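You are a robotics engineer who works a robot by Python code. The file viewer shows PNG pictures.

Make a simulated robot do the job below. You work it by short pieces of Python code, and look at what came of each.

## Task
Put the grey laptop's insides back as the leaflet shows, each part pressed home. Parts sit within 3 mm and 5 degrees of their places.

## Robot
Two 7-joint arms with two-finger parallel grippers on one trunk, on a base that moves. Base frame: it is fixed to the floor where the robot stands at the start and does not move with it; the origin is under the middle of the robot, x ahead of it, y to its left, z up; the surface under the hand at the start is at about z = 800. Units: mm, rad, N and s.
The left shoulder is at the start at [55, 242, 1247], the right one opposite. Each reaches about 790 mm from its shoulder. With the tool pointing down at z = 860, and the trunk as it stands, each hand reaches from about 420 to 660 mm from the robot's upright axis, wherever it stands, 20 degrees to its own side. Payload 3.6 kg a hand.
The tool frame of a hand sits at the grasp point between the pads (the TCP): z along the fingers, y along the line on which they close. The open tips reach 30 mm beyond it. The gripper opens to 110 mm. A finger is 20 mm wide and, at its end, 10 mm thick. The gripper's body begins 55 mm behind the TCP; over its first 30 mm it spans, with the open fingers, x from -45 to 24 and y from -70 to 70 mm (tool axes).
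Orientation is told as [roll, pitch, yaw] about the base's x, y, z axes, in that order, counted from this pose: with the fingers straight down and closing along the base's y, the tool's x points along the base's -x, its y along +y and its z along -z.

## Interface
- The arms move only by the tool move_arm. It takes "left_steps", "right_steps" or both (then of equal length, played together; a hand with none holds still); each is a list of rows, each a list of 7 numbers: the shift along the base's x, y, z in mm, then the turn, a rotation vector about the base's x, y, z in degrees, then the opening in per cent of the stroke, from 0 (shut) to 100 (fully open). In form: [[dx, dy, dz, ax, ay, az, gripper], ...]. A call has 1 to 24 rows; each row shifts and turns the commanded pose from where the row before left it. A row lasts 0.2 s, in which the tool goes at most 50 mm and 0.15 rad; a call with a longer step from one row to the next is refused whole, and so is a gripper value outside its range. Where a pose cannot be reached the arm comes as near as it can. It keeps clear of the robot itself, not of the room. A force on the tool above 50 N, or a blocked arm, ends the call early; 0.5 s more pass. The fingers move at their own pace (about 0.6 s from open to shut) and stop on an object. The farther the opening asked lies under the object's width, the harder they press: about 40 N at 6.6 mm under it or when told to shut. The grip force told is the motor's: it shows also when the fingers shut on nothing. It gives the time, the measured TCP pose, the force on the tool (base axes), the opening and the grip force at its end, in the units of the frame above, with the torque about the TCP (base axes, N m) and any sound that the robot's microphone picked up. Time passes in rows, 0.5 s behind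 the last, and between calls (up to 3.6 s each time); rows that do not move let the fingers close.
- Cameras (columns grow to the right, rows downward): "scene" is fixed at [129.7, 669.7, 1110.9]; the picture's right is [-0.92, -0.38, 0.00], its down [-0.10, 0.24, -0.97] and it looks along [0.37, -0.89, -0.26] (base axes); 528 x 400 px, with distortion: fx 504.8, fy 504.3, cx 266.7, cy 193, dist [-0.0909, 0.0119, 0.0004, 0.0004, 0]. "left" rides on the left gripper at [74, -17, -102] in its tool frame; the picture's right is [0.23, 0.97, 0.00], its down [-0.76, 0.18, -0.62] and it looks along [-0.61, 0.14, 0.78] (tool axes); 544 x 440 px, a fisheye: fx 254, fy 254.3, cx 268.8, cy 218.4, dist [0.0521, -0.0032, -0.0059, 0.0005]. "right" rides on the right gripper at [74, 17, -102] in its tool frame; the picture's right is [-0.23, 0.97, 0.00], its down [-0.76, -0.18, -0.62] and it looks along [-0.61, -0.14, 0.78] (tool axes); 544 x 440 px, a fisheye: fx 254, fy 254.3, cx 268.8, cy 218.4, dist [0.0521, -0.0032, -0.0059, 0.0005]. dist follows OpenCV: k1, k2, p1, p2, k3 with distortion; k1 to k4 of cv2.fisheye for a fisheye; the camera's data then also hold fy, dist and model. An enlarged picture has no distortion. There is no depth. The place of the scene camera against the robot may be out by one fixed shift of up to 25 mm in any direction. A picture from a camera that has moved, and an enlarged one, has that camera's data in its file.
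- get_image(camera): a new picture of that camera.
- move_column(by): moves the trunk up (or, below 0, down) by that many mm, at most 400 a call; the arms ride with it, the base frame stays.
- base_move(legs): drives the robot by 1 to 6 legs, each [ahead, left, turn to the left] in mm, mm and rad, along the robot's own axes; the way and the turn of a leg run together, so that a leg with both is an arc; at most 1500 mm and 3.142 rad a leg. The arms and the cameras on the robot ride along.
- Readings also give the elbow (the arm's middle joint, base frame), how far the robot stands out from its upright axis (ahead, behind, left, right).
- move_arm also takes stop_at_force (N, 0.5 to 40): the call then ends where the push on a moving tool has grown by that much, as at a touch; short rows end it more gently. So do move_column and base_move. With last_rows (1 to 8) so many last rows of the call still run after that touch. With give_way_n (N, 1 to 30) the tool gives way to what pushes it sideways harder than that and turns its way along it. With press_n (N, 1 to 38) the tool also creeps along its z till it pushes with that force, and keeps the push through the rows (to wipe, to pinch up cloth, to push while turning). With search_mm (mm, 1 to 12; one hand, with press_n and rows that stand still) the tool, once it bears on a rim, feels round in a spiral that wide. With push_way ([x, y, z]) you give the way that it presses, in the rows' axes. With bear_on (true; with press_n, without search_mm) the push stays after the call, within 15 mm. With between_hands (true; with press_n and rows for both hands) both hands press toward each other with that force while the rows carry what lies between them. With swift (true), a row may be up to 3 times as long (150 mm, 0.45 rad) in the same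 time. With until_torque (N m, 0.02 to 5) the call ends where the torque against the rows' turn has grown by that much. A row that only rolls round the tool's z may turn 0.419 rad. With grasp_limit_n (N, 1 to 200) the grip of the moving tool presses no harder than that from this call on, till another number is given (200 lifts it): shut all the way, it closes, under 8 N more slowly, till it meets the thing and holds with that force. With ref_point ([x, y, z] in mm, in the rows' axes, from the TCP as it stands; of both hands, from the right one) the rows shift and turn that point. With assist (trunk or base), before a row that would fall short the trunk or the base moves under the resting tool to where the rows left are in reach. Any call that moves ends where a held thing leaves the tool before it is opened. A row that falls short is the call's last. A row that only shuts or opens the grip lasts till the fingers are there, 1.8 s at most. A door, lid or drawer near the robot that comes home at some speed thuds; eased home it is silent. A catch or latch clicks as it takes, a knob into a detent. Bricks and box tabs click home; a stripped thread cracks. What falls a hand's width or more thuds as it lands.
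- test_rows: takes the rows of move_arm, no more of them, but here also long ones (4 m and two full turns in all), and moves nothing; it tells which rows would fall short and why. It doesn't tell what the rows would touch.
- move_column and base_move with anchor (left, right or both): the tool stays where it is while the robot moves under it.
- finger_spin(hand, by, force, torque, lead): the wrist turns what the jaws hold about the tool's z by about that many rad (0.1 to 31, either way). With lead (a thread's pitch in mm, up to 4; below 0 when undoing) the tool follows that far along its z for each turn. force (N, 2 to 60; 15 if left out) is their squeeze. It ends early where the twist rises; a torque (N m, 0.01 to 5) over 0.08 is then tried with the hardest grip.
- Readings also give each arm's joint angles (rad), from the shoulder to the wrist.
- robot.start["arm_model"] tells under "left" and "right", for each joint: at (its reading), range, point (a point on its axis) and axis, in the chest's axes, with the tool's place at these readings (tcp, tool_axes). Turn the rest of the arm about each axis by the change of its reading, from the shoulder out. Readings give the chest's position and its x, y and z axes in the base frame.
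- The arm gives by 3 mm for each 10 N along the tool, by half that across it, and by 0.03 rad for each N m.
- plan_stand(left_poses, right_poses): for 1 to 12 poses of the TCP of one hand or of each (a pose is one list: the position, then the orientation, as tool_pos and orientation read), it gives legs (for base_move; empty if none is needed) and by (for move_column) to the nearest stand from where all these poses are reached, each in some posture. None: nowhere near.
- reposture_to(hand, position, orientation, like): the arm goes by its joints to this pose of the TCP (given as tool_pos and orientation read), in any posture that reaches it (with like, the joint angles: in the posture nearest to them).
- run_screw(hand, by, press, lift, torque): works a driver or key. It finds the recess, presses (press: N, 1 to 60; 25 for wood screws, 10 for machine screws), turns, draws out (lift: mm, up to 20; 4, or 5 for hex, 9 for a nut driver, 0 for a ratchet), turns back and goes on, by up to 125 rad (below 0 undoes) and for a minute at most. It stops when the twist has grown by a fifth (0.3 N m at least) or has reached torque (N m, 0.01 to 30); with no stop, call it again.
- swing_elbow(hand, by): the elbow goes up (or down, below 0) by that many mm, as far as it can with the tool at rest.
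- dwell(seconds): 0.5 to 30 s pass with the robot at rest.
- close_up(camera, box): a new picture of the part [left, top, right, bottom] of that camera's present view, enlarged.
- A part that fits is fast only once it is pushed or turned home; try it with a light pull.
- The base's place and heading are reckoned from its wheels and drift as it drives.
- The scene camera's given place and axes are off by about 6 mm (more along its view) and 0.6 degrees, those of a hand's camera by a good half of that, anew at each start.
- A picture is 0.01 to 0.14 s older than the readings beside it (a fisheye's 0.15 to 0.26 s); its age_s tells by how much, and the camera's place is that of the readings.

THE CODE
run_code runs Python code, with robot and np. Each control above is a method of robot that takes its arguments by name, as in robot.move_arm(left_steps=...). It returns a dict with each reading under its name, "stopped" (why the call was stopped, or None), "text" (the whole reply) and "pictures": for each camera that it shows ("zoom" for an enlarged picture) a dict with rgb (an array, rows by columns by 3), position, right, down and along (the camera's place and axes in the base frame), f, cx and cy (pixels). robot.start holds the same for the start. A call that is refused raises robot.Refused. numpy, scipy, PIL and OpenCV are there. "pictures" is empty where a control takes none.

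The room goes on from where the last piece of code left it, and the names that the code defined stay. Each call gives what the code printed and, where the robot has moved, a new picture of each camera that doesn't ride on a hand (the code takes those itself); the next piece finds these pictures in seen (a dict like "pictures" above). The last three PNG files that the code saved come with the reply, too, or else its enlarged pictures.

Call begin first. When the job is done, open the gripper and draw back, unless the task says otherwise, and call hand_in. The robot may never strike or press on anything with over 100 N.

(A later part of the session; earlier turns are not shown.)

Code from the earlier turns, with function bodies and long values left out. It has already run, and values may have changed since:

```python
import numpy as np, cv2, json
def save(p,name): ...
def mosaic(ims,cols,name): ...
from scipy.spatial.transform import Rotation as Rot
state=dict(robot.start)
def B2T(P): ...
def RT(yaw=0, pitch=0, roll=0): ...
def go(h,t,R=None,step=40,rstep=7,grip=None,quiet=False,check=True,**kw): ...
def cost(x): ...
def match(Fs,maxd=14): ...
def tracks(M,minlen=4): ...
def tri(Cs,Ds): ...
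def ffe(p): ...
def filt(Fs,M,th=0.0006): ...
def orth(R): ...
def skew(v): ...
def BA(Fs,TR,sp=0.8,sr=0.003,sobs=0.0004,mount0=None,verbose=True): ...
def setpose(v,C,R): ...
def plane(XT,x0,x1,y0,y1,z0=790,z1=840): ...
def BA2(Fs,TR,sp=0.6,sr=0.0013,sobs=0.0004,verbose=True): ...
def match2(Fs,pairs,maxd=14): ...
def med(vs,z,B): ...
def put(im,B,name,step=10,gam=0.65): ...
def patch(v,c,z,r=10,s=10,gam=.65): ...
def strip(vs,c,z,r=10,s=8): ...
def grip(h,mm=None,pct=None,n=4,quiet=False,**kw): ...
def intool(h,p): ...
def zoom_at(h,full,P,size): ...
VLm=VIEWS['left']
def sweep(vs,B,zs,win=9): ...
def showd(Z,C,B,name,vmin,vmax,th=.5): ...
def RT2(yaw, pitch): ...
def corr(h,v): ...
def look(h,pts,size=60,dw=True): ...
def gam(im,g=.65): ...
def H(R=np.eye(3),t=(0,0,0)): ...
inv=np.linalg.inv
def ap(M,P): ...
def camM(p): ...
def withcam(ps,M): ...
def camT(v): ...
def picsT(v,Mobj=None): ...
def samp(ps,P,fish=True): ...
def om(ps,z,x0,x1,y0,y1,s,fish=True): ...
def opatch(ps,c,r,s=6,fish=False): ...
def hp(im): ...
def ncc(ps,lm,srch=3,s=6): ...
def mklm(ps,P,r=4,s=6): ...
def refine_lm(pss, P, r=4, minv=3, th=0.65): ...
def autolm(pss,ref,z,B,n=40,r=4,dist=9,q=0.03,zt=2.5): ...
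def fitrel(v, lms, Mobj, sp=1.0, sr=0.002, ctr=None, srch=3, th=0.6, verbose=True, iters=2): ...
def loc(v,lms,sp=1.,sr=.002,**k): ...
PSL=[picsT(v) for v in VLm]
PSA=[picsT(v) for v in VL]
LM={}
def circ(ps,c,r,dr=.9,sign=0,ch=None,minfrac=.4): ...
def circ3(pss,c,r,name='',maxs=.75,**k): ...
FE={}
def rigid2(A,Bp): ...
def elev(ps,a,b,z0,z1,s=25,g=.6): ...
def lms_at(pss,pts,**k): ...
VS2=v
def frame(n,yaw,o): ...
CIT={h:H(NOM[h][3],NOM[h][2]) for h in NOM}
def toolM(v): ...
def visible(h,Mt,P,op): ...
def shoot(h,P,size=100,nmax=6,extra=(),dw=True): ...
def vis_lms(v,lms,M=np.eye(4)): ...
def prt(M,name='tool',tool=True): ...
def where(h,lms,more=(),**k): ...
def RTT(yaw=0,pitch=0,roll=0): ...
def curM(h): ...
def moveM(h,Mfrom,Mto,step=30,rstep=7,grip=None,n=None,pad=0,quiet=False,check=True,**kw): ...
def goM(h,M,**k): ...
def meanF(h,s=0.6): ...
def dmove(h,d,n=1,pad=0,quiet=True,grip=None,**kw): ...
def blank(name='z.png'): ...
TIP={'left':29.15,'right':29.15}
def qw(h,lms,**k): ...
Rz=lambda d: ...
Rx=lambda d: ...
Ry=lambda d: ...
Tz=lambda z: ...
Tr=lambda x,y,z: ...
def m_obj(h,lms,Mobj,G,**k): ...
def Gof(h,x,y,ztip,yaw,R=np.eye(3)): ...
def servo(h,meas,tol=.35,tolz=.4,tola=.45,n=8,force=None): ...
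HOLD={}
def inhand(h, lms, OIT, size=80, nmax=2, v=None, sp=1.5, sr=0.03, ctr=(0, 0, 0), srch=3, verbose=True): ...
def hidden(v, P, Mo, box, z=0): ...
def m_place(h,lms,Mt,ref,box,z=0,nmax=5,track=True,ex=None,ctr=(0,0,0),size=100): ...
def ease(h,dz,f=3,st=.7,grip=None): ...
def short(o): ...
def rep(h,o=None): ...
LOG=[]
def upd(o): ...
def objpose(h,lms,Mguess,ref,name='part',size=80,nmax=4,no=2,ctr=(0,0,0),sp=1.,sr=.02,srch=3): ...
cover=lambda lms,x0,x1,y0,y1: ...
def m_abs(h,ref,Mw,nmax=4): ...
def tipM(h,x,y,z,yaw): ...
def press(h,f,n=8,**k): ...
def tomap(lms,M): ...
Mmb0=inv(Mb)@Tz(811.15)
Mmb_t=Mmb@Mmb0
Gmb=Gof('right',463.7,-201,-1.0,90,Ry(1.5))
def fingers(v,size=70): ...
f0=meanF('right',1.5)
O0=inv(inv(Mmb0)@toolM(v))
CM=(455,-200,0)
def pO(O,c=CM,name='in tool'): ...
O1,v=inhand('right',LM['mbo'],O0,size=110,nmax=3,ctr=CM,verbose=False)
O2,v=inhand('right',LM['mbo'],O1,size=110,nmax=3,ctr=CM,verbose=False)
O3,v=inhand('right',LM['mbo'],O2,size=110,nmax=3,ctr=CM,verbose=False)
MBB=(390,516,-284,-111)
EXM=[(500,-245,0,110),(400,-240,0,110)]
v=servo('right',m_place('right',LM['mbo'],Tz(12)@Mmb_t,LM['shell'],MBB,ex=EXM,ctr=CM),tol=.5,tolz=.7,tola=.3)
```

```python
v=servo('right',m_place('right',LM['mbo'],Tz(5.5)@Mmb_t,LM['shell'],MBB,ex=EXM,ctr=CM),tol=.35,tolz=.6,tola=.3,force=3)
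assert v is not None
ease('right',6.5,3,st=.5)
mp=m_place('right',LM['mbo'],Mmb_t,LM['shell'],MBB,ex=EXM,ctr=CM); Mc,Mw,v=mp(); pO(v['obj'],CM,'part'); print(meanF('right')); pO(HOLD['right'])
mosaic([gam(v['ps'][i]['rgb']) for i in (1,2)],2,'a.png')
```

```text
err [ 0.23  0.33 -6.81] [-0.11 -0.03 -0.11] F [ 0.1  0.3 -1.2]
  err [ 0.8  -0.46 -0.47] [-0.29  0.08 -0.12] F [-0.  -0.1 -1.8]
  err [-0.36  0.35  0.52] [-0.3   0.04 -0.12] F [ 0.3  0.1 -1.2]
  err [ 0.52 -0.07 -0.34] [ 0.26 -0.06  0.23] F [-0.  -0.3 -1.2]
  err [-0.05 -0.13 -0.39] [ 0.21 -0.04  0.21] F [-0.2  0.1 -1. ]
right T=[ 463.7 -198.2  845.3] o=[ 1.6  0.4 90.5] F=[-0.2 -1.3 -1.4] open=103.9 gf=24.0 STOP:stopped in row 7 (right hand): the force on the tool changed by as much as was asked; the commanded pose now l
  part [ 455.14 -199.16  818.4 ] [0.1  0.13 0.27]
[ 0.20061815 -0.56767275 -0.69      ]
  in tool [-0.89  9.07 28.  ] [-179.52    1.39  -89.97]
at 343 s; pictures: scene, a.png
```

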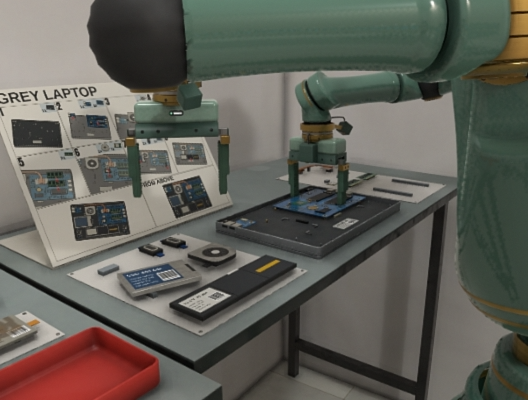

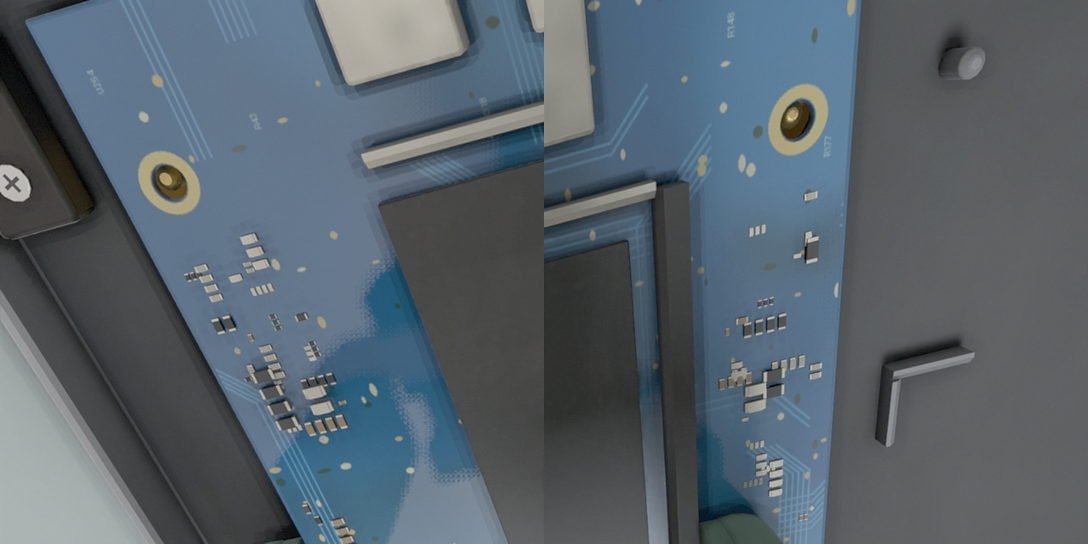

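```python
dmove('right',[0.3,-0.6,0])
ease('right',5,4,st=.5)
Mc,Mw,v=mp(); pO(v['obj'],CM,'part'); print(meanF('right')); pO(HOLD['right'])
mosaic([gam(v['ps'][i]['rgb']) for i in (1,2)],2,'a.png')
```

```text
##  heard : snap
right T=[ 464.1 -198.9  842. ] o=[ 1.4  0.5 90.6] F=[-4.1  0.  -1.2] open=104.0 gf=24.3 STOP:stopped in row 9 (right hand): the force on the tool changed by as much as was asked; the commanded pose now l
  part [ 455.46 -199.77  814.72] [0.07 0.06 0.29]
[-3.49998598  0.41544934 -1.82      ]
  in tool [-0.89  9.06 27.96] [-179.55    1.34  -89.98]
at 347 s; pictures: scene, a.png
```

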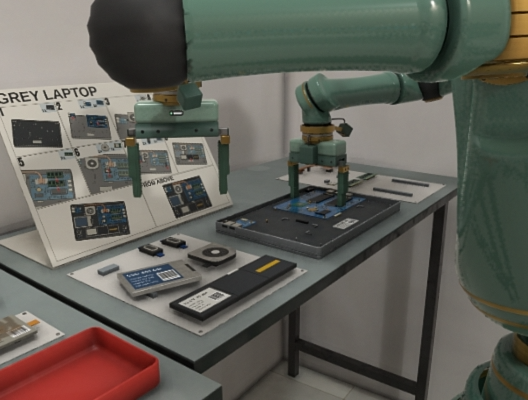

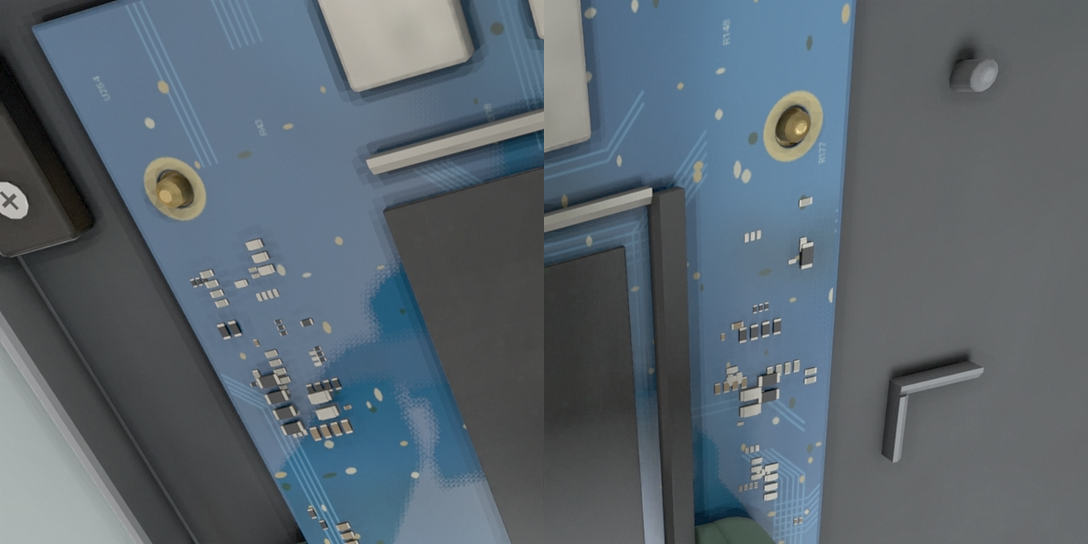

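```python
grip('right',pct=100,n=4)
dmove('right',[0,0,12],n=4); dmove('right',[0,0,60],n=3,quiet=False)
LM['shell']=cover(LM['shell'],388,518,-286,-108)
Mmb1,v=objpose('right',LM['mbo'],Mmb_t,LM['shell'],size=110,no=4,ctr=CM,sr=.005); pO(Mmb1,CM,'board')
save(v['ps'][0],'a.png'); blank()
```

```text
right T=[ 464.8 -199.   842.9] o=[ 1.5  0.2 90.4] F=[ 1.  -0.3  0.3] open=110.2 gf=0.1
right T=[ 463.8 -197.1  914.5] o=[ 1.4  0.3 90.5] F=[ 0.9 -0.4  1.1] open=110.2 gf=0.0
  fit n=8/8 med=0.06 dx= [-1.81 -0.89  0.32] drot(deg) [ 0.04 -0.01  0.16]
  fit n=77/81 med=0.06 dx= [ 0.03 -0.06  0.13] drot(deg) [-0.19  0.08 -0.07]
  part [ -0.34  -1.58 814.7 ] [-0.19  0.08  0.23]
  board [ 455.46 -199.76  814.73] [-0.19  0.08  0.23]
at 351 s; pictures: scene, a.png, z.png
```

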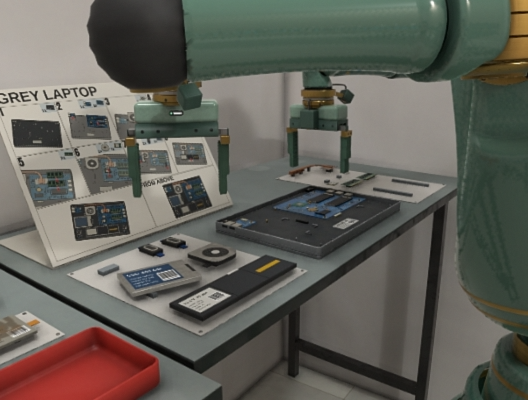

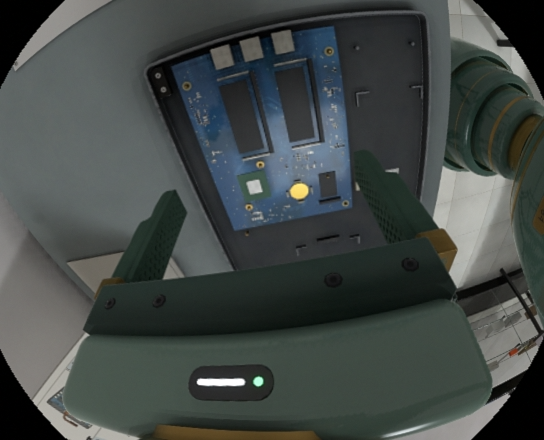

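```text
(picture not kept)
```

```python
Mmb1=Tr(455.46,-199.76,814.72)@H(Rz(.28))@Tr(-455,200,0)
LM['mb_in']=tomap(LM['mbo'],Mmb1)
go('right',[450,-400,960],RT(45),quiet=True)
hub=circ3(PSL,(437.5,143.5,817.5),6.5,'hub',sign=-1,dr=1.2); big=circ3(PSL,(437.5,143.5,817.5),21,'big',sign=1,dr=1.2)
for l in lms_at(PSL,[(422,179.5,811.5,4),(454.5,108,811.5,4),(469.5,173.5,817,4),(469.5,113.5,817,4)]): pass
mosaic(strip(VLm,(422,179.5),811.2,r=8,s=10)+strip(VLm,(454.5,108),811.2,r=8,s=10),10,'a.png')
B=(400,478,98,190,10); put(med(VLm,817.3,B),B,'b.png',5,.8)
```

```text
hub [437.39 143.39 817.3 ] dia 13.20 n=6 e=0.05
big [437.39 143.36 816.77] dia 41.69 n=6 e=0.04
(422, 179.5, 811.5) (array([421.85, 179.45, 810.73]), np.int64(10), np.float64(0.05))
(454.5, 108, 811.5) (array([454.46, 107.72, 811.69]), np.int64(3), np.float64(0.12))
(469.5, 173.5, 817) None
(469.5, 113.5, 817) None
at 353 s; pictures: scene, a.png, b.png
```

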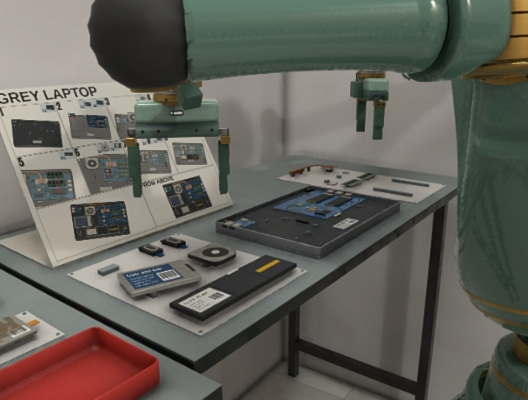

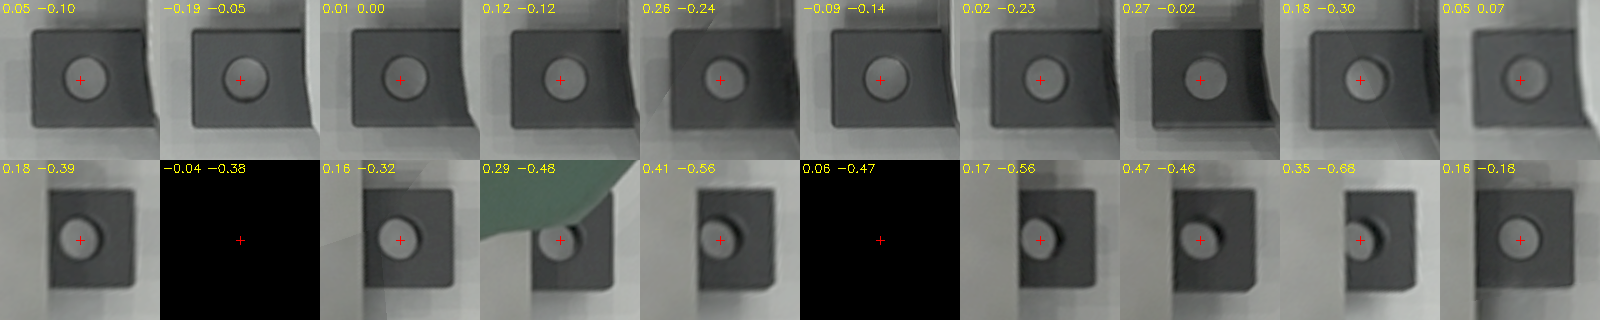

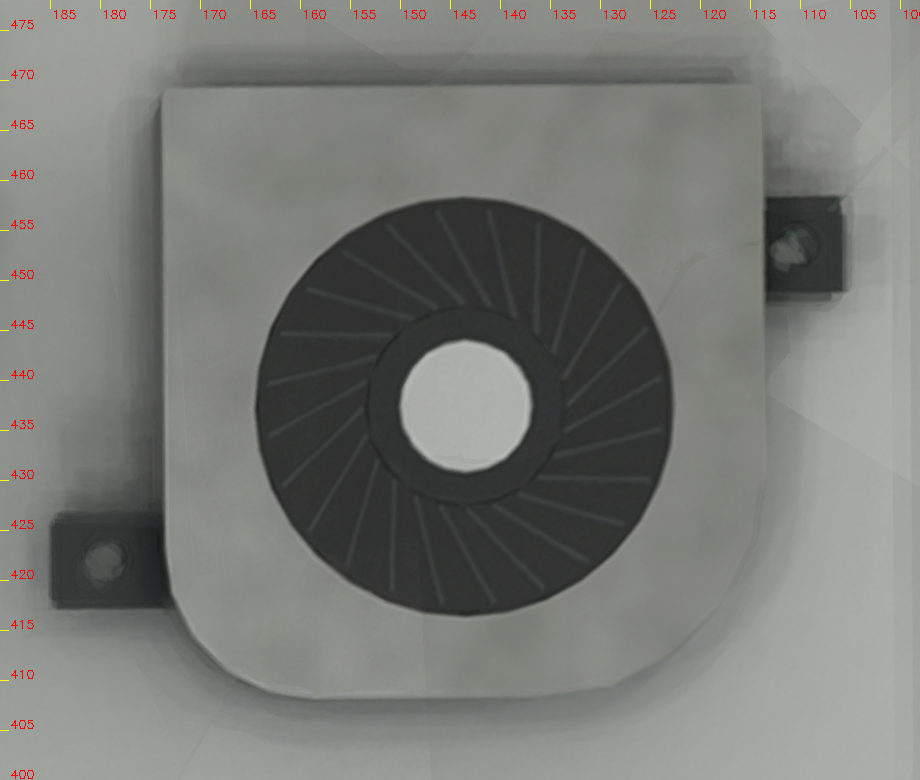

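```python
for n,c in dict(f1=(471.66,-32.33,816.4),f2=(504.58,-103.41,816.4),sl1=(373.8,14.7,816.4),sl2=(325.15,14.5,816.4),sr1=(375.3,-261.9,816.6),sr2=(326.8,-262.3,816.6)).items():
    FE[n]=circ3(PSA,c,1.6,n,sign=-1,dr=.5,maxs=.62,minfrac=.3)
fh1=circ3(PSL,(422.15,178.95,810.6),2.1,'fh1',sign=-1,dr=.5,maxs=.3); fh2=circ3(PSL,(454.6,107.9,810.6),2.1,'fh2',sign=-1,dr=.5,maxs=.45)
Mfan=H(Rz(.25),(438.3,143.7,816.7)); PF=[picsT(v,Mfan) for v in VLm]
pts=[(-0.9,-.3,.5,8)]+[(-.9+19*np.cos(a),-.3+19*np.sin(a),.1,5) for a in np.arange(8)*np.pi/4]+[(-16.2,36,-5.8,5),(16.2,-36,-5.5,4),(31,30,0,4),(31,-30,0,4)]
LM['fan']=lms_at(PF,pts)
```

```text
f1 [471.6  -32.26 815.97] dia 2.88 n=7 e=0.13
f2 [ 504.15 -103.3   815.99] dia 2.97 n=7 e=0.08
sl1 [374.    14.83 816.42] dia 3.20 n=5 e=0.04
sl2 [325.84  14.53 816.45] dia 3.18 n=3 e=0.02
sr1 [ 375.76 -261.8   816.71] dia 3.19 n=4 e=0.03
sr2 [ 327.71 -262.08  816.81] dia 3.24 n=3 e=0.03
fh1 [422.13 178.89 810.98] dia 4.09 n=8 e=0.05
fh2 [454.62 108.1  811.08] dia 3.93 n=3 e=0.05
(-0.9, -0.3, 0.5) (array([-0.95, -0.39,  0.72]), np.int64(7), np.float64(0.03))
(np.float64(18.1), np.float64(-0.3), 0.1) (array([17.93, -0.57,  0.48]), np.int64(7), np.float64(0.12))
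(np.float64(12.535028842544403), np.float64(13.1350288425444), 0.1) (array([12.61, 12.97,  0.34]), np.int64(8), np.float64(0.08))
(np.float64(-0.8999999999999989), np.float64(18.7), 0.1) (array([-0.78, 18.69,  0.36]), np.int64(9), np.float64(0.07))
(np.float64(-14.335028842544402), np.float64(13.135028842544402), 0.1) (array([-14.49,  13.32,   0.18]), np.int64(8), np.float64(0.1))
(np.float64(-19.9), np.float64(-0.29999999999999766), 0.1) (array([-20.13,  -0.38,   0.36]), np.int64(8), np.float64(0.1))
(np.float64(-14.335028842544407), np.float64(-13.735028842544402), 0.1) (array([-14.43, -13.69,   0.46]), np.int64(6), np.float64(0.07))
(np.float64(-0.9000000000000035), np.float64(-19.3), 0.1) (array([ -0.97, -19.29,   0.17]), np.int64(7), np.float64(0.08))
(np.float64(12.5350288425444), np.float64(-13.735028842544407), 0.1) (array([ 12.37, -13.97,   0.09]), np.int64(7), np.float64(0.08))
(-16.2, 36, -5.8) (array([-16.35,  35.95,  -6.04]), np.int64(10), np.float64(0.05))
(16.2, -36, -5.5) (array([ 16.1 , -36.17,  -5.  ]), np.int64(3), np.float64(0.12))
(31, 30, 0) None
(31, -30, 0) None
at 353 s; pictures: none, as the robot has not moved
```

```python
FE['f2']=np.array([504.3,-103.35,816.]); hs=ap(inv(Mfan),[fh1,fh2]); print(hs)
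Mfan_t=rigid2(hs,[FE['f1'],FE['f2']]); Mfan_t[2,3]=818.65; prt(Mfan_t,'goal',False)
Gfan=Gof('left',0,0,-4,0)
goM('left',Tz(60)@Mfan@Gfan,grip=68/1.1)
REFL=LM['bat']+LM['ssd']
def m_obj2(h,lms,Mobj,G,ref,nmax=4,size=100):
    # static part with known map pose: own landmarks + others
    allm=tomap(lms,Mobj)+ref
    return m_abs(h,allm,Mobj@G,nmax)
v=servo('left',m_obj2('left',LM['fan'],Mfan,Tz(12)@Gfan,REFL),tol=.7,tolz=1)
v=servo('left',m_obj2('left',LM['fan'],Mfan,Tz(3)@Gfan,REFL),tol=.5,tolz=.7,force=3)
v=servo('left',m_obj2('left',LM['fan'],Mfan,Gfan,REFL),tol=.5,tolz=.5,force=3)
print(len(v['last'][0]))
mosaic([gam(v['ps'][0]['rgb'])]+fingers(v),3,'a.png')
```

```text
[[-16.01383929  35.26337722  -5.71703722]
 [ 16.16138104 -35.67468271  -5.61855347]]
yaw 0.30 res [[0.07, -0.16], [-0.07, 0.16]]
  goal [487.88 -67.6  818.65] [0.  0.  0.3]
left T=[440.3 144.6 900.7] o=[0.2 0.1 0.2] F=[ 0.3 -0.7 -0.1] open=84.3 gf=0.1
  err [ -1.3   -0.58 -47.97] [ 0.17 -0.12 -0.13] F [0.5 0.2 0.1]
  err [-0.14 -1.82  0.83] [-0.12  0.08 -0.11] F [-0.1 -0.   0.3]
  err [-0.18  0.36 -0.39] [-0.13  0.1  -0.11] F [0.2 0.1 0. ]
  err [-0.1   0.35 -9.3 ] [-0.12  0.09 -0.11] F [-0.1 -0.1  0.2]
  err [-0.4   1.01  0.59] [-0.13  0.1   0.34] F [-0.  -0.2 -0.1]
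  err [ 0.05 -0.19  0.1 ] [ 0.06 -0.22  0.02] F [-0.  -0.1  0.2]
  err [-0.02 -0.16 -2.97] [ 0.06 -0.22  0.01] F [ 0.2 -0.1  0.2]
  err [-0.13  0.67 -0.33] [ 0.08 -0.23  0.03] F [ 0.2 -0.2 -0.3]
  err [-0.5  -0.23 -0.37] [ 0.06 -0.19  0.02] F [-0.  0. -0.]
  err [-0.19 -0.3  -0.51] [ 0.11  0.17 -0.  ] F [ 0.5 -0.1  0.3]
  err [ 0.73 -0.41  0.05] [ 0.1   0.17 -0.  ] F [ 0.1 -0.1 -0.1]
  err [-0.31  0.52  0.56] [0.09 0.2  0.02] F [ 0.1 -0.3  0.3]
  err [0.57 0.19 0.06] [ 0.08  0.19 -0.01] F [0. 0. 0.]
  err [-0.07  0.59 -0.53] [-0.3  -0.12  0.01] F [-0.2 -0.3 -0.2]
  err [-0.04  0.46 -0.49] [-0.31 -0.13 -0.  ] F [ 0.2 -0.3 -0.1]
45
at 371 s; pictures: scene, a.png
```

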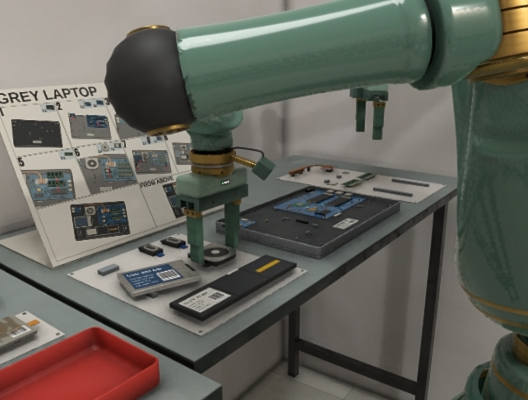

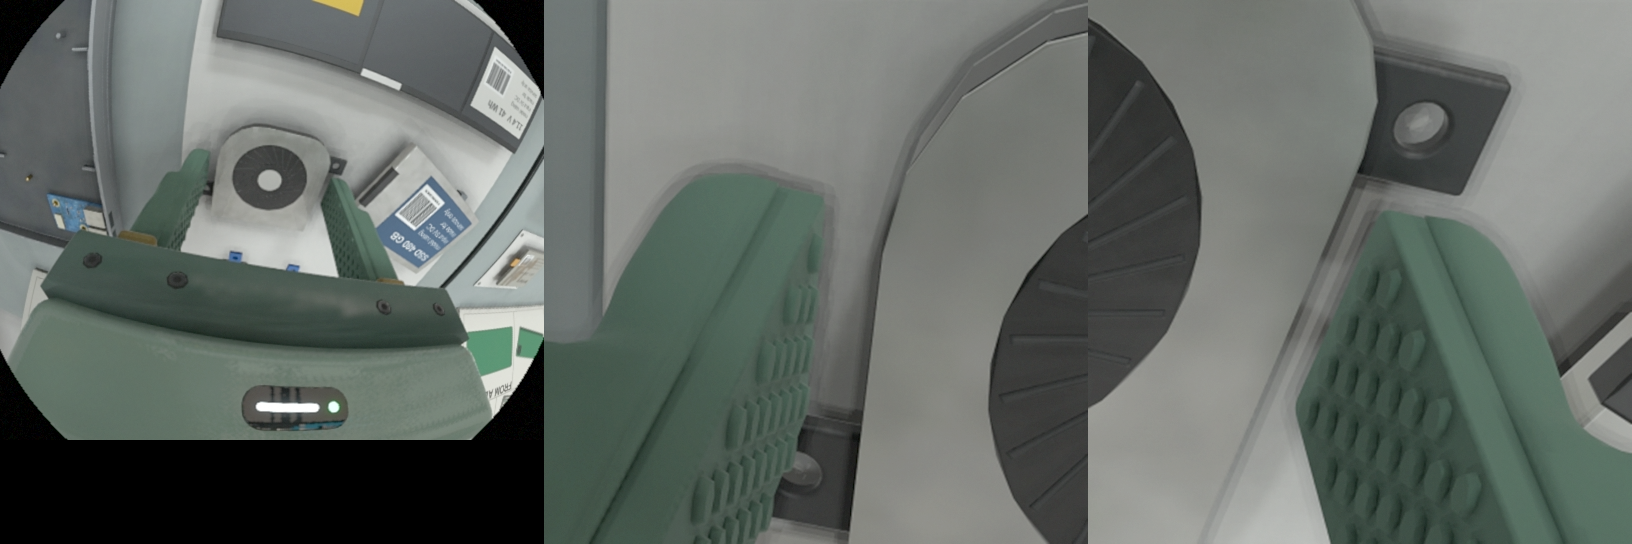

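```python
def pick(h,v,Mobj,lms,lim=15,lift=8,size=100,nmax=2,ctr=(0,0,0)):
    O0=inv(toolM(v))@Mobj; pO(O0,ctr,'before')
    grip(h,pct=0,n=6,grasp_limit_n=lim); f0=meanF(h)
    O1,v=inhand(h,lms,O0,size=size,nmax=nmax,ctr=ctr,sp=.8,sr=.01,verbose=False); pO(O1,ctr,'closed')
    dmove(h,[0,0,lift],n=4,quiet=False); print('  F',np.round(f0,2),np.round(meanF(h,1),2))
    O2,v=inhand(h,lms,O1,size=size,nmax=nmax,ctr=ctr,sp=.8,sr=.01,verbose=False); pO(O2,ctr,'lifted'); print('  n',len(lms))
    HOLD[h]=O2; return v
v=pick('left',v,Mfan,LM['fan'])
dmove('left',[0,0,25],n=3)
goM('left',Tz(32)@Mfan_t@inv(HOLD['left']),step=20)
REF=LM['shell']+LM['pb_in']+LM['mb_in']
FB=(-31,31,-41,41)
v=servo('left',m_place('left',LM['fan'],Tz(14)@Mfan_t,REF,FB,ex=[(-5,8,0,110)]),tol=.5,tolz=.8)
prt(v['obj'],'part',False); pO(HOLD['left'],(0,0,0)); print(len(v['last'][0]))
mosaic([gam(v['ps'][0]['rgb']),gam(v['ps'][1]['rgb'])],2,'a.png')
```

```text
before [-0.02  0.32 25.64] [ 179.69    0.13 -180.  ]
left T=[439.4 143.6 842.8] o=[0.1 0.2 0.3] F=[0.1 0.4 0.4] open=59.6 gf=12.5
  closed [ 0.14 -0.1  24.46] [ 179.57    0.01 -179.93]
left T=[437.8 143.8 850.5] o=[0.1 0.3 0.3] F=[0.5 1.1 0.4] open=59.8 gf=0.1
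  F [ 0.03 -0.14 -0.08] [ 0.24 -0.26  0.07]
Traceback (most recent call last):
  File "code69", line 9, in <module>
    v=pick('left',v,Mfan,LM['fan'])
  File "code69", line 7, in pick
    O2,v=inhand(h,lms,O1,size=size,nmax=nmax,ctr=ctr,sp=.8,sr=.01,verbose=False); pO(O2,ctr,'lifted'); print('  n',len(lms))
                                                                                  ~~^^^^^^^^^^^^^^^^^
  File "code61", line 6, in pO
    def pO(O,c=CM,name='in tool'): print(' ',name,np.round(ap(O,c),2),np.round(np.degrees(Rot.from_matrix(O[:3,:3]).as_euler('xyz')),2))
                                                           ~~^^^^^
  File "code37", line 6, in ap
    def ap(M,P): return np.asarray(P,float)@M[:3,:3].T+M[:3,3]
                                            ~^^^^^^^
TypeError: 'NoneType' object is not subscriptable
at 378 s; pictures: scene, 1486_zoom.png, 1491_zoom.png, 1492_zoom.png
```

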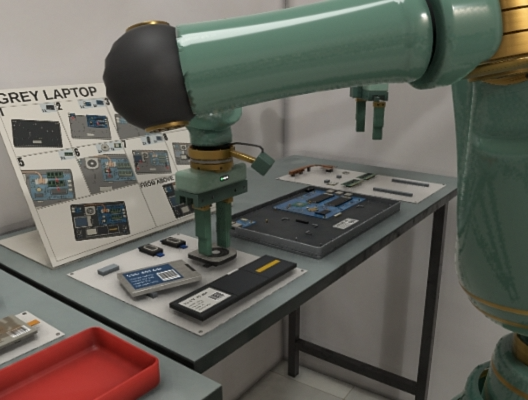

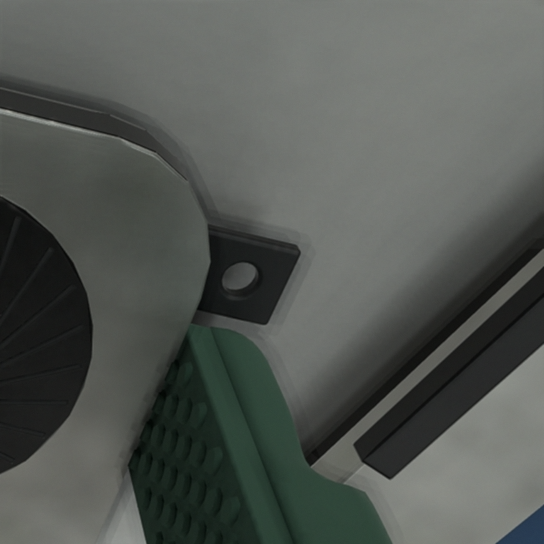

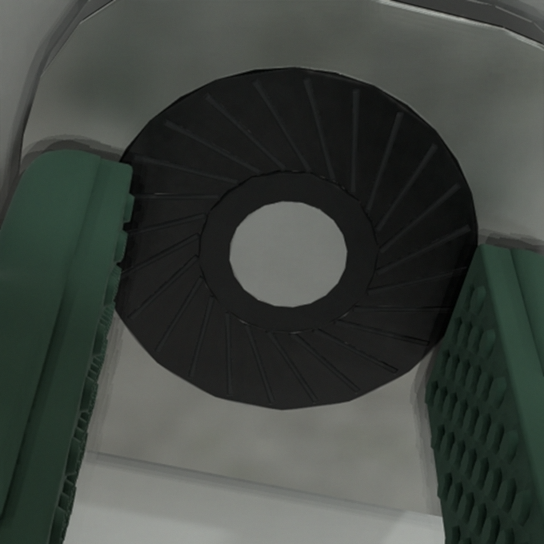

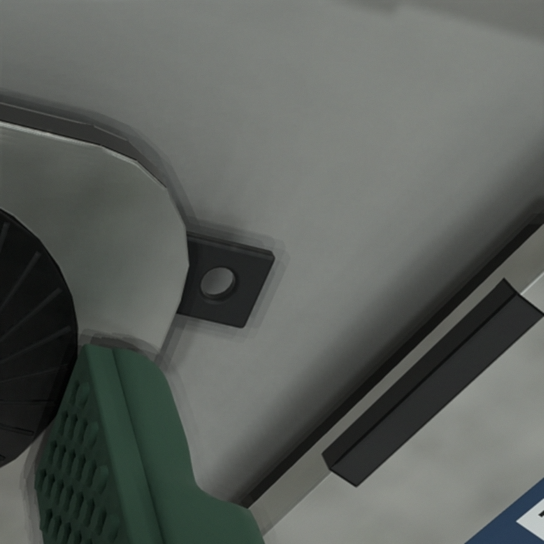

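```python
rep('left'); grip('left',68,n=4)
M_,v=objpose('left',LM['fan'],Mfan,REFL,size=110); prt(Mfan,'was',False); prt(toolM(v))
ps=picsT(VS2,Mfan)
ims=[elev(ps,(-30.1,20),(-30.1,-12),-16,3),elev(ps,(-21,44),(-21,25),-16,3)]
mosaic(ims,2,'a.png'); print(LOG)
```

```text
left T=[438.1 144.1 850.8] o=[0.1 0.1 0.3] F=[0.1 0.1 0. ] open=35.6 gf=0.0
left T=[437.8 143.8 850.4] o=[0.  0.3 0.3] F=[ 0.2 -0.3 -0.3] open=68.1 gf=0.1
  fit n=36/36 med=0.02 dx= [ 1.23 -0.03  1.08] drot(deg) [ 0.03 -0.03 -0.05]
  fit n=9/9 med=0.14 dx= [-1.2   0.07  0.16] drot(deg) [-0.43  0.17 -0.12]
  part [437.1  143.76 816.86] [-0.43  0.17  0.13]
  was [438.3 143.7 816.7] [0.   0.   0.25]
  tool [437.65 144.4  849.61] [-0.01  0.36  0.33]
[(259.3, 'heard', 'pop'), (272.4, 'heard', 'snap'), (346.1, 'heard', 'snap')]
at 381 s; pictures: scene, a.png
```

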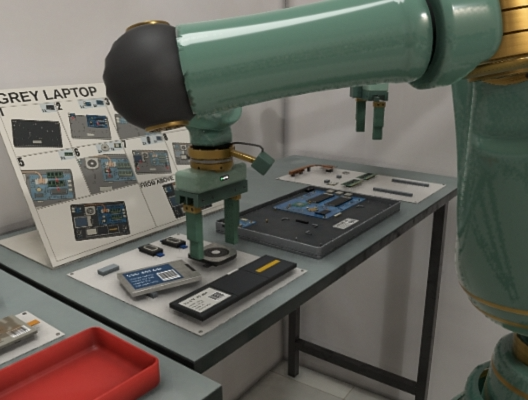

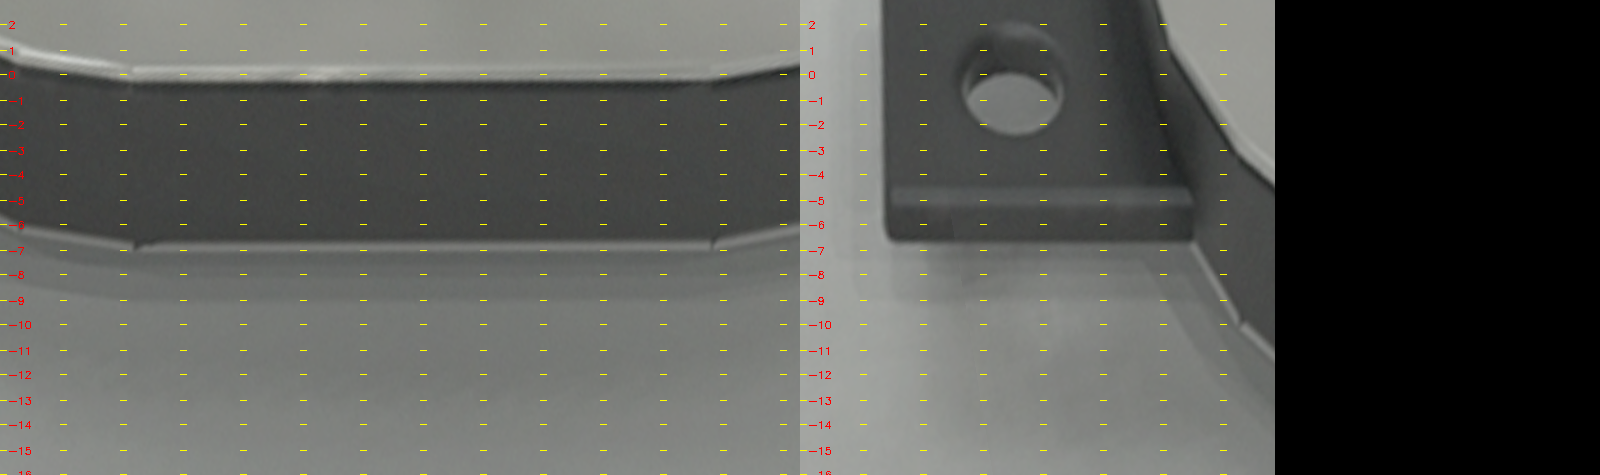

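```python
Mfan=H(Rz(.13),(437.1,143.76,816.7)); Gfan=Gof('left',0,0,-5,0)
v=servo('left',m_obj2('left',LM['fan'],Mfan,Gfan,REFL),tol=.6,tolz=.5,force=3)
O=inv(toolM(v))@Mfan; pO(O,(0,0,0),'before')
grip('left',pct=0,n=8,grasp_limit_n=25)
def logstep(h,lms,O,ref):
    f=meanF(h); P=ap(curM(h)@O,[l['P'] for l in lms]); v=shoot(h,[l['P'] for l in ref],nmax=2,extra=[list(P.mean(0))+[110]],dw=False); loc(v,vis_lms(v,ref),verbose=False)
    O1,_=inhand(h,lms,O,v=v,sp=1.5,sr=.02,verbose=False)
    print(state['time_s'],'open',state[h+'_opening'],'gf',state[h+'_grasp_force'],'F',np.round(f,2),'tool',np.round(toolM(v)[:3,3],2),end='')
    if O1 is None: print(' lost'); return None,v
    pO(O1,(0,0,0)); return O1,v
O,v=logstep('left',LM['fan'],O,REFL)
for i in range(4):
    dmove('left',[0,0,1],quiet=False); O1,v=logstep('left',LM['fan'],O,REFL)
    if O1 is None or state['left_grasp_force']<5: break
    O=O1
mosaic([gam(v['ps'][0]['rgb'])]+fingers(v),3,'a.png')
```

```text
err [-0.49 -0.61 -8.68] [-0.02 -0.33 -0.17] F [-0.3 -0.  -0.1]
  err [-0.09  0.52  0.78] [-0.02  0.04 -0.16] F [ 0.2  0.1 -0.1]
  err [-0.32 -0.29 -0.05] [-0.03  0.06 -0.17] F [ 0.3  0.  -0.3]
  before [ 0.35 -0.3  24.2 ] [ 179.97   -0.06 -179.83]
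left T=[437.2 144.  841.7] o=[-0.1  0.  -0.1] F=[-0.1  0.4  1.1] open=59.1 gf=23.7
387.8 open 59.1 gf 23.3 F [-0.66 -0.07  1.72] tool [437.6  143.63 841.47]  in tool [ 0.78 -0.14 24.48] [179.8   -0.2  179.92]
left T=[438.2 143.2 841.4] o=[ 0.1  0.  -0.1] F=[-0.4 -0.6  0.3] open=59.1 gf=22.7
388.8 open 59.1 gf 23.0 F [-0.11  0.03  0.35] tool [438.09 143.53 841.93]  in tool [ 0.83 -0.13 24.37] [179.82  -0.36 179.74]
left T=[438.5 143.1 843. ] o=[ 0.1  0.  -0.1] F=[ 0.4 -0.2 -0.2] open=59.1 gf=23.0
390.1 open 59.1 gf 23.3 F [-0.28 -0.06  0.16] tool [437.71 143.75 842.71]  in tool [ 0.89 -0.13 24.27] [179.73  -0.45 179.77]
left T=[437.7 144.7 843.8] o=[ 0.1  0.  -0.1] F=[-0.5  0.6  0.4] open=59.1 gf=23.3
391.1 open 59.1 gf 23.4 F [-0.1  -0.21 -0.38] tool [437.61 144.59 844.09]  in tool [ 0.89 -0.15 24.26] [179.79  -0.45 179.72]
left T=[436.  144.4 846.5] o=[ 0.1  0.  -0.1] F=[-0.5 -0.6 -1. ] open=59.1 gf=23.0
392.4 open 59.1 gf 23.3 F [ 0.2   0.3  -0.22] tool [437.77 143.77 844.89]  in tool [ 0.9  -0.13 24.23] [179.68  -0.49 179.78]
at 392 s; pictures: scene, a.png
```

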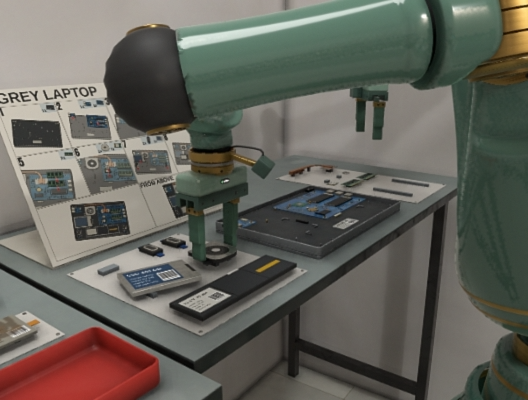

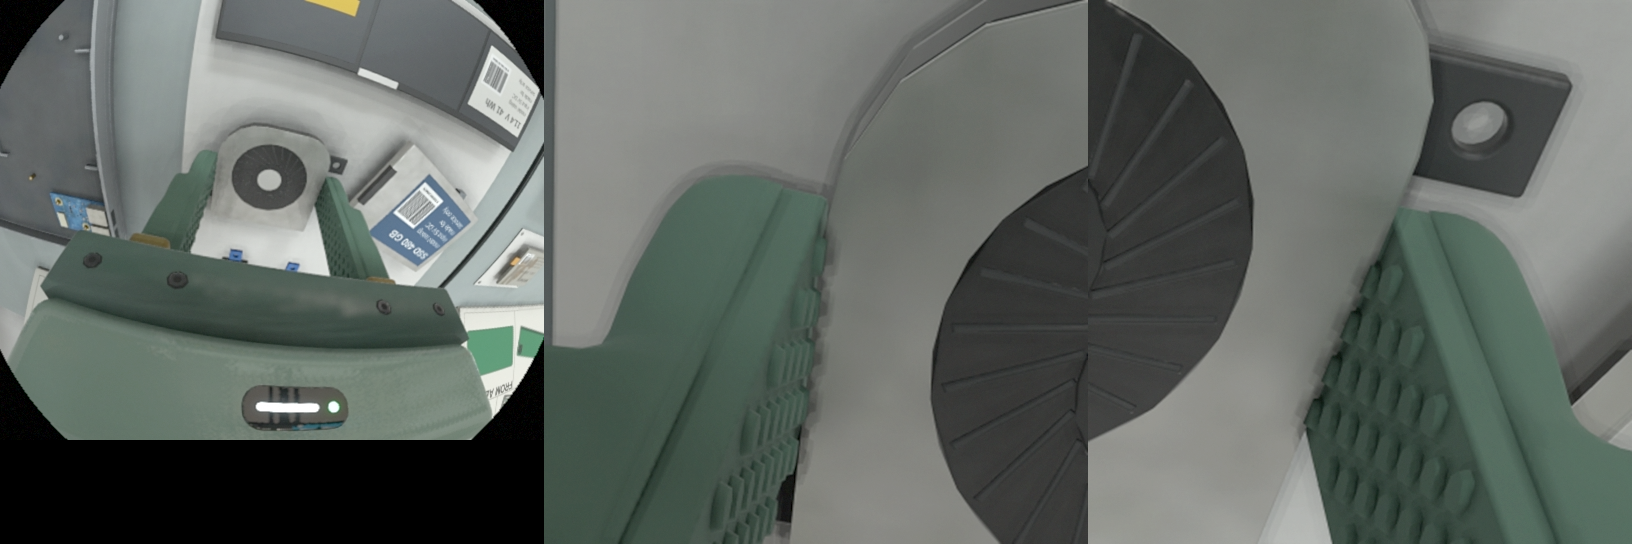

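```python
upd(robot.dwell(seconds=5)); O,v=logstep('left',LM['fan'],O,REFL)
dmove('left',[0,0,4],n=2); dmove('left',[0,0,-4],n=1); dmove('left',[0,0,4],n=1); O,v=logstep('left',LM['fan'],O,REFL)
assert O is not None and state['left_grasp_force']>15
HOLD['left']=O
dmove('left',[0,0,14],n=3)
goM('left',Tz(20)@Mfan_t@inv(HOLD['left']),step=15)
REF=LM['shell']+LM['pb_in']+LM['mb_in']
FB=(-31,31,-41,41)
v=servo('left',m_place('left',LM['fan'],Tz(13)@Mfan_t,REF,FB,ex=[(-5,8,0,110)]),tol=.5,tolz=.8)
prt(v['obj'],'part',False); pO(HOLD['left'],(0,0,0)); print(len(v['last'][0]))
mosaic([gam(v['ps'][0]['rgb']),gam(v['ps'][1]['rgb'])],2,'a.png')
```

```text
398.0 open 59.1 gf 23.7 F [ 0.32 -0.23 -0.04] tool [437.76 143.82 844.86]  in tool [ 0.89 -0.14 24.25] [179.72  -0.43 179.74]
400.4 open 59.1 gf 23.0 F [-0.33 -0.07 -0.24] tool [438.01 143.06 848.52]  in tool [ 0.89 -0.12 24.22] [179.69  -0.46 179.75]
left T=[489.1 -66.4 864.3] o=[ 0.1 -0.5 -0.1] F=[ 0.3  0.4 -0.5] open=59.1 gf=23.2
  err [-0.87 -1.2  -8.28] [ 0.59  0.11 -0.62] F [-0.1  0.4 -0.2]
  err [ 0.91 -0.07  0.13] [ 0.54 -0.2  -1.22] F [ 0.2 -0.3 -0.2]
  err [-0.07  0.31  0.53] [-0.38  0.05  0.05] F [-0.1  0.1 -0.2]
  part [487.96 -67.75 831.12] [ 0.38 -0.05  0.26]
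  in tool [ 0.94  0.03 24.27] [178.98  -0.45 178.13]
75
at 408 s; pictures: scene, a.png
```

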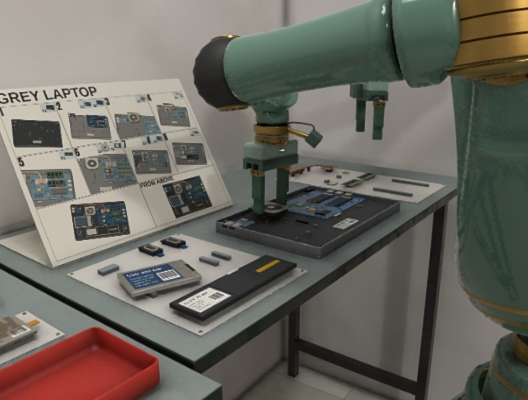

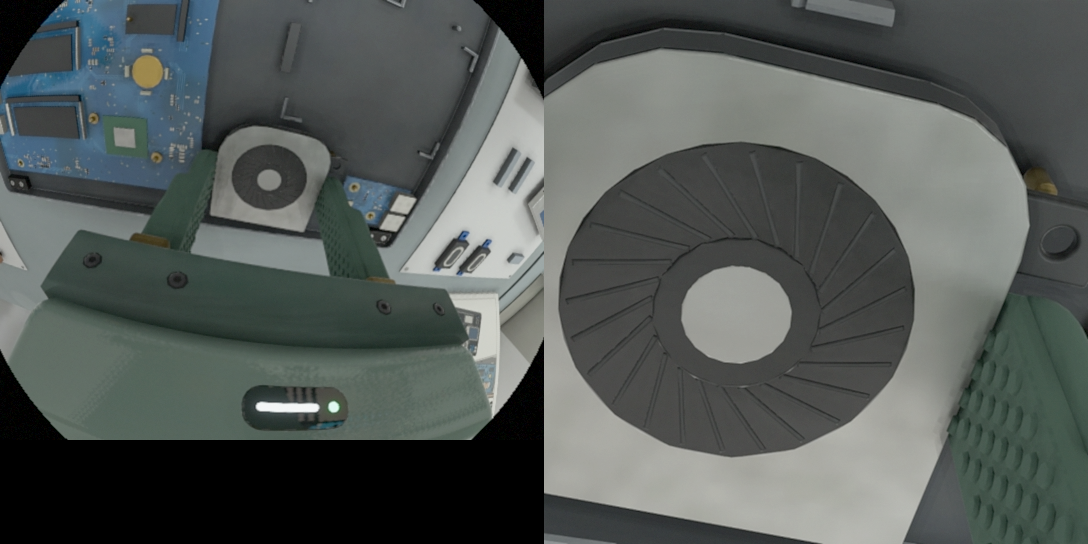

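```python
def objview(h,O,B,z=0,size=100,v=None):
    if v is None:
        g=[(x,y,z) for x in np.linspace(B[0],B[1],5) for y in np.linspace(B[2],B[3],5)]
        v=shoot(h,ap(curM(h)@O,g),size=size,nmax=6)
    w=dict(v); w['M']=CIT[h]; return picsT(w,O),v
def outline(im,B,polys,col=(255,0,0)):
    im=im.copy()
    for pl in polys:
        pl=np.array(pl,float); q=np.c_[(B[3]-pl[:,1])*B[4]-.5,(B[1]-pl[:,0])*B[4]-.5]
        cv2.polylines(im,[np.round(q*16).astype(np.int32)],True,col,1,cv2.LINE_AA,4)
    return im
def rect(x0,x1,y0,y1): return [(x0,y0),(x0,y1),(x1,y1),(x1,y0)]
def ring(x,y,r): return [(x+r*np.cos(a),y+r*np.sin(a)) for a in np.linspace(0,2*np.pi,40)]
B=(-36,36,-45,45,9); ps,v=objview('left',O,B)
a=outline(gam(om(ps,0,*B)),B,[rect(-30.1,31.1,-30.1,30.1),ring(-.9,-.3,20.85)])
b=outline(gam(om(ps,-5.2,*B)),B,[ring(*hs[0][:2],2.1),ring(*hs[1][:2],2.1)])
mosaic([a,b],2,'a.png')
```

```text
at 408 s; pictures: scene, a.png
```

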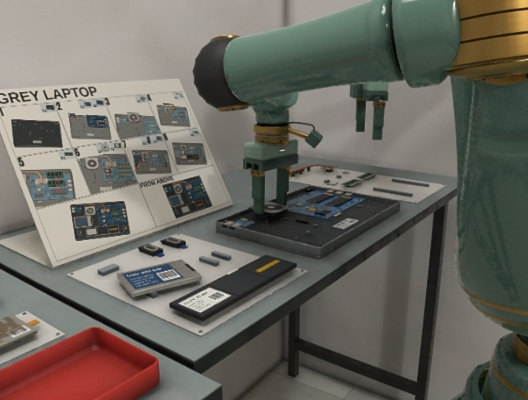

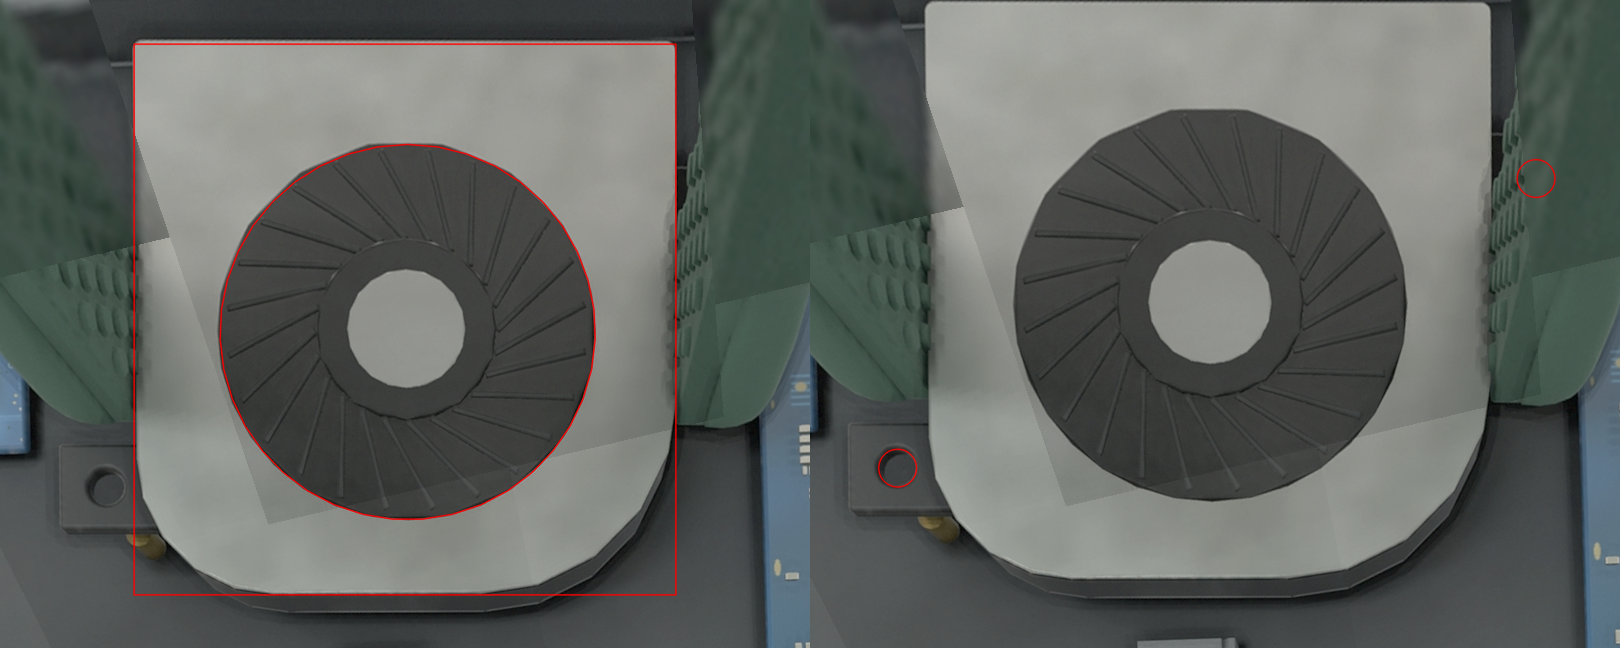

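```python
HOLD['left']=O
mp=lambda dz:m_place('left',LM['fan'],Tz(dz)@Mfan_t,REF,FB,ex=[(-12,25,-3,80)],track=False,nmax=3)
v=servo('left',mp(7),tol=.35,tolz=.6,force=3)
assert v is not None
ease('left',8,3,st=.6)
Mc,Mw,v=mp(0)(); prt(v['obj'],'part',False); prt(Mfan_t,'goal',False); print(meanF('left'))
mosaic([gam(v['ps'][0]['rgb']),gam(v['ps'][1]['rgb'])],2,'a.png')
```

```text
err [-0.64  0.84 -4.65] [-1.03 -0.03  1.68] F [-0.2 -0.1 -0.5]
  err [ 0.27  0.01 -0.77] [0.06 0.14 0.2 ] F [-0.  -0.3 -0.4]
  err [-0.25  0.19 -0.03] [ 0.07  0.11 -0.31] F [-0.1 -0.5 -0.2]
left T=[488.2 -67.2 849.6] o=[ 0.2 -0.6  0.5] F=[ 0.6  0.1 -0.1] open=59.1 gf=23.0 STOP:stopped in row 5 (left hand): the force on the tool changed by as much as was asked; the commanded pose now li
  part [488.84 -68.18 825.59] [-0.05 -0.11  0.6 ]
  goal [487.88 -67.6  818.65] [0.  0.  0.3]
[0.10639945 0.02791337 0.02      ]
at 414 s; pictures: scene, a.png
```

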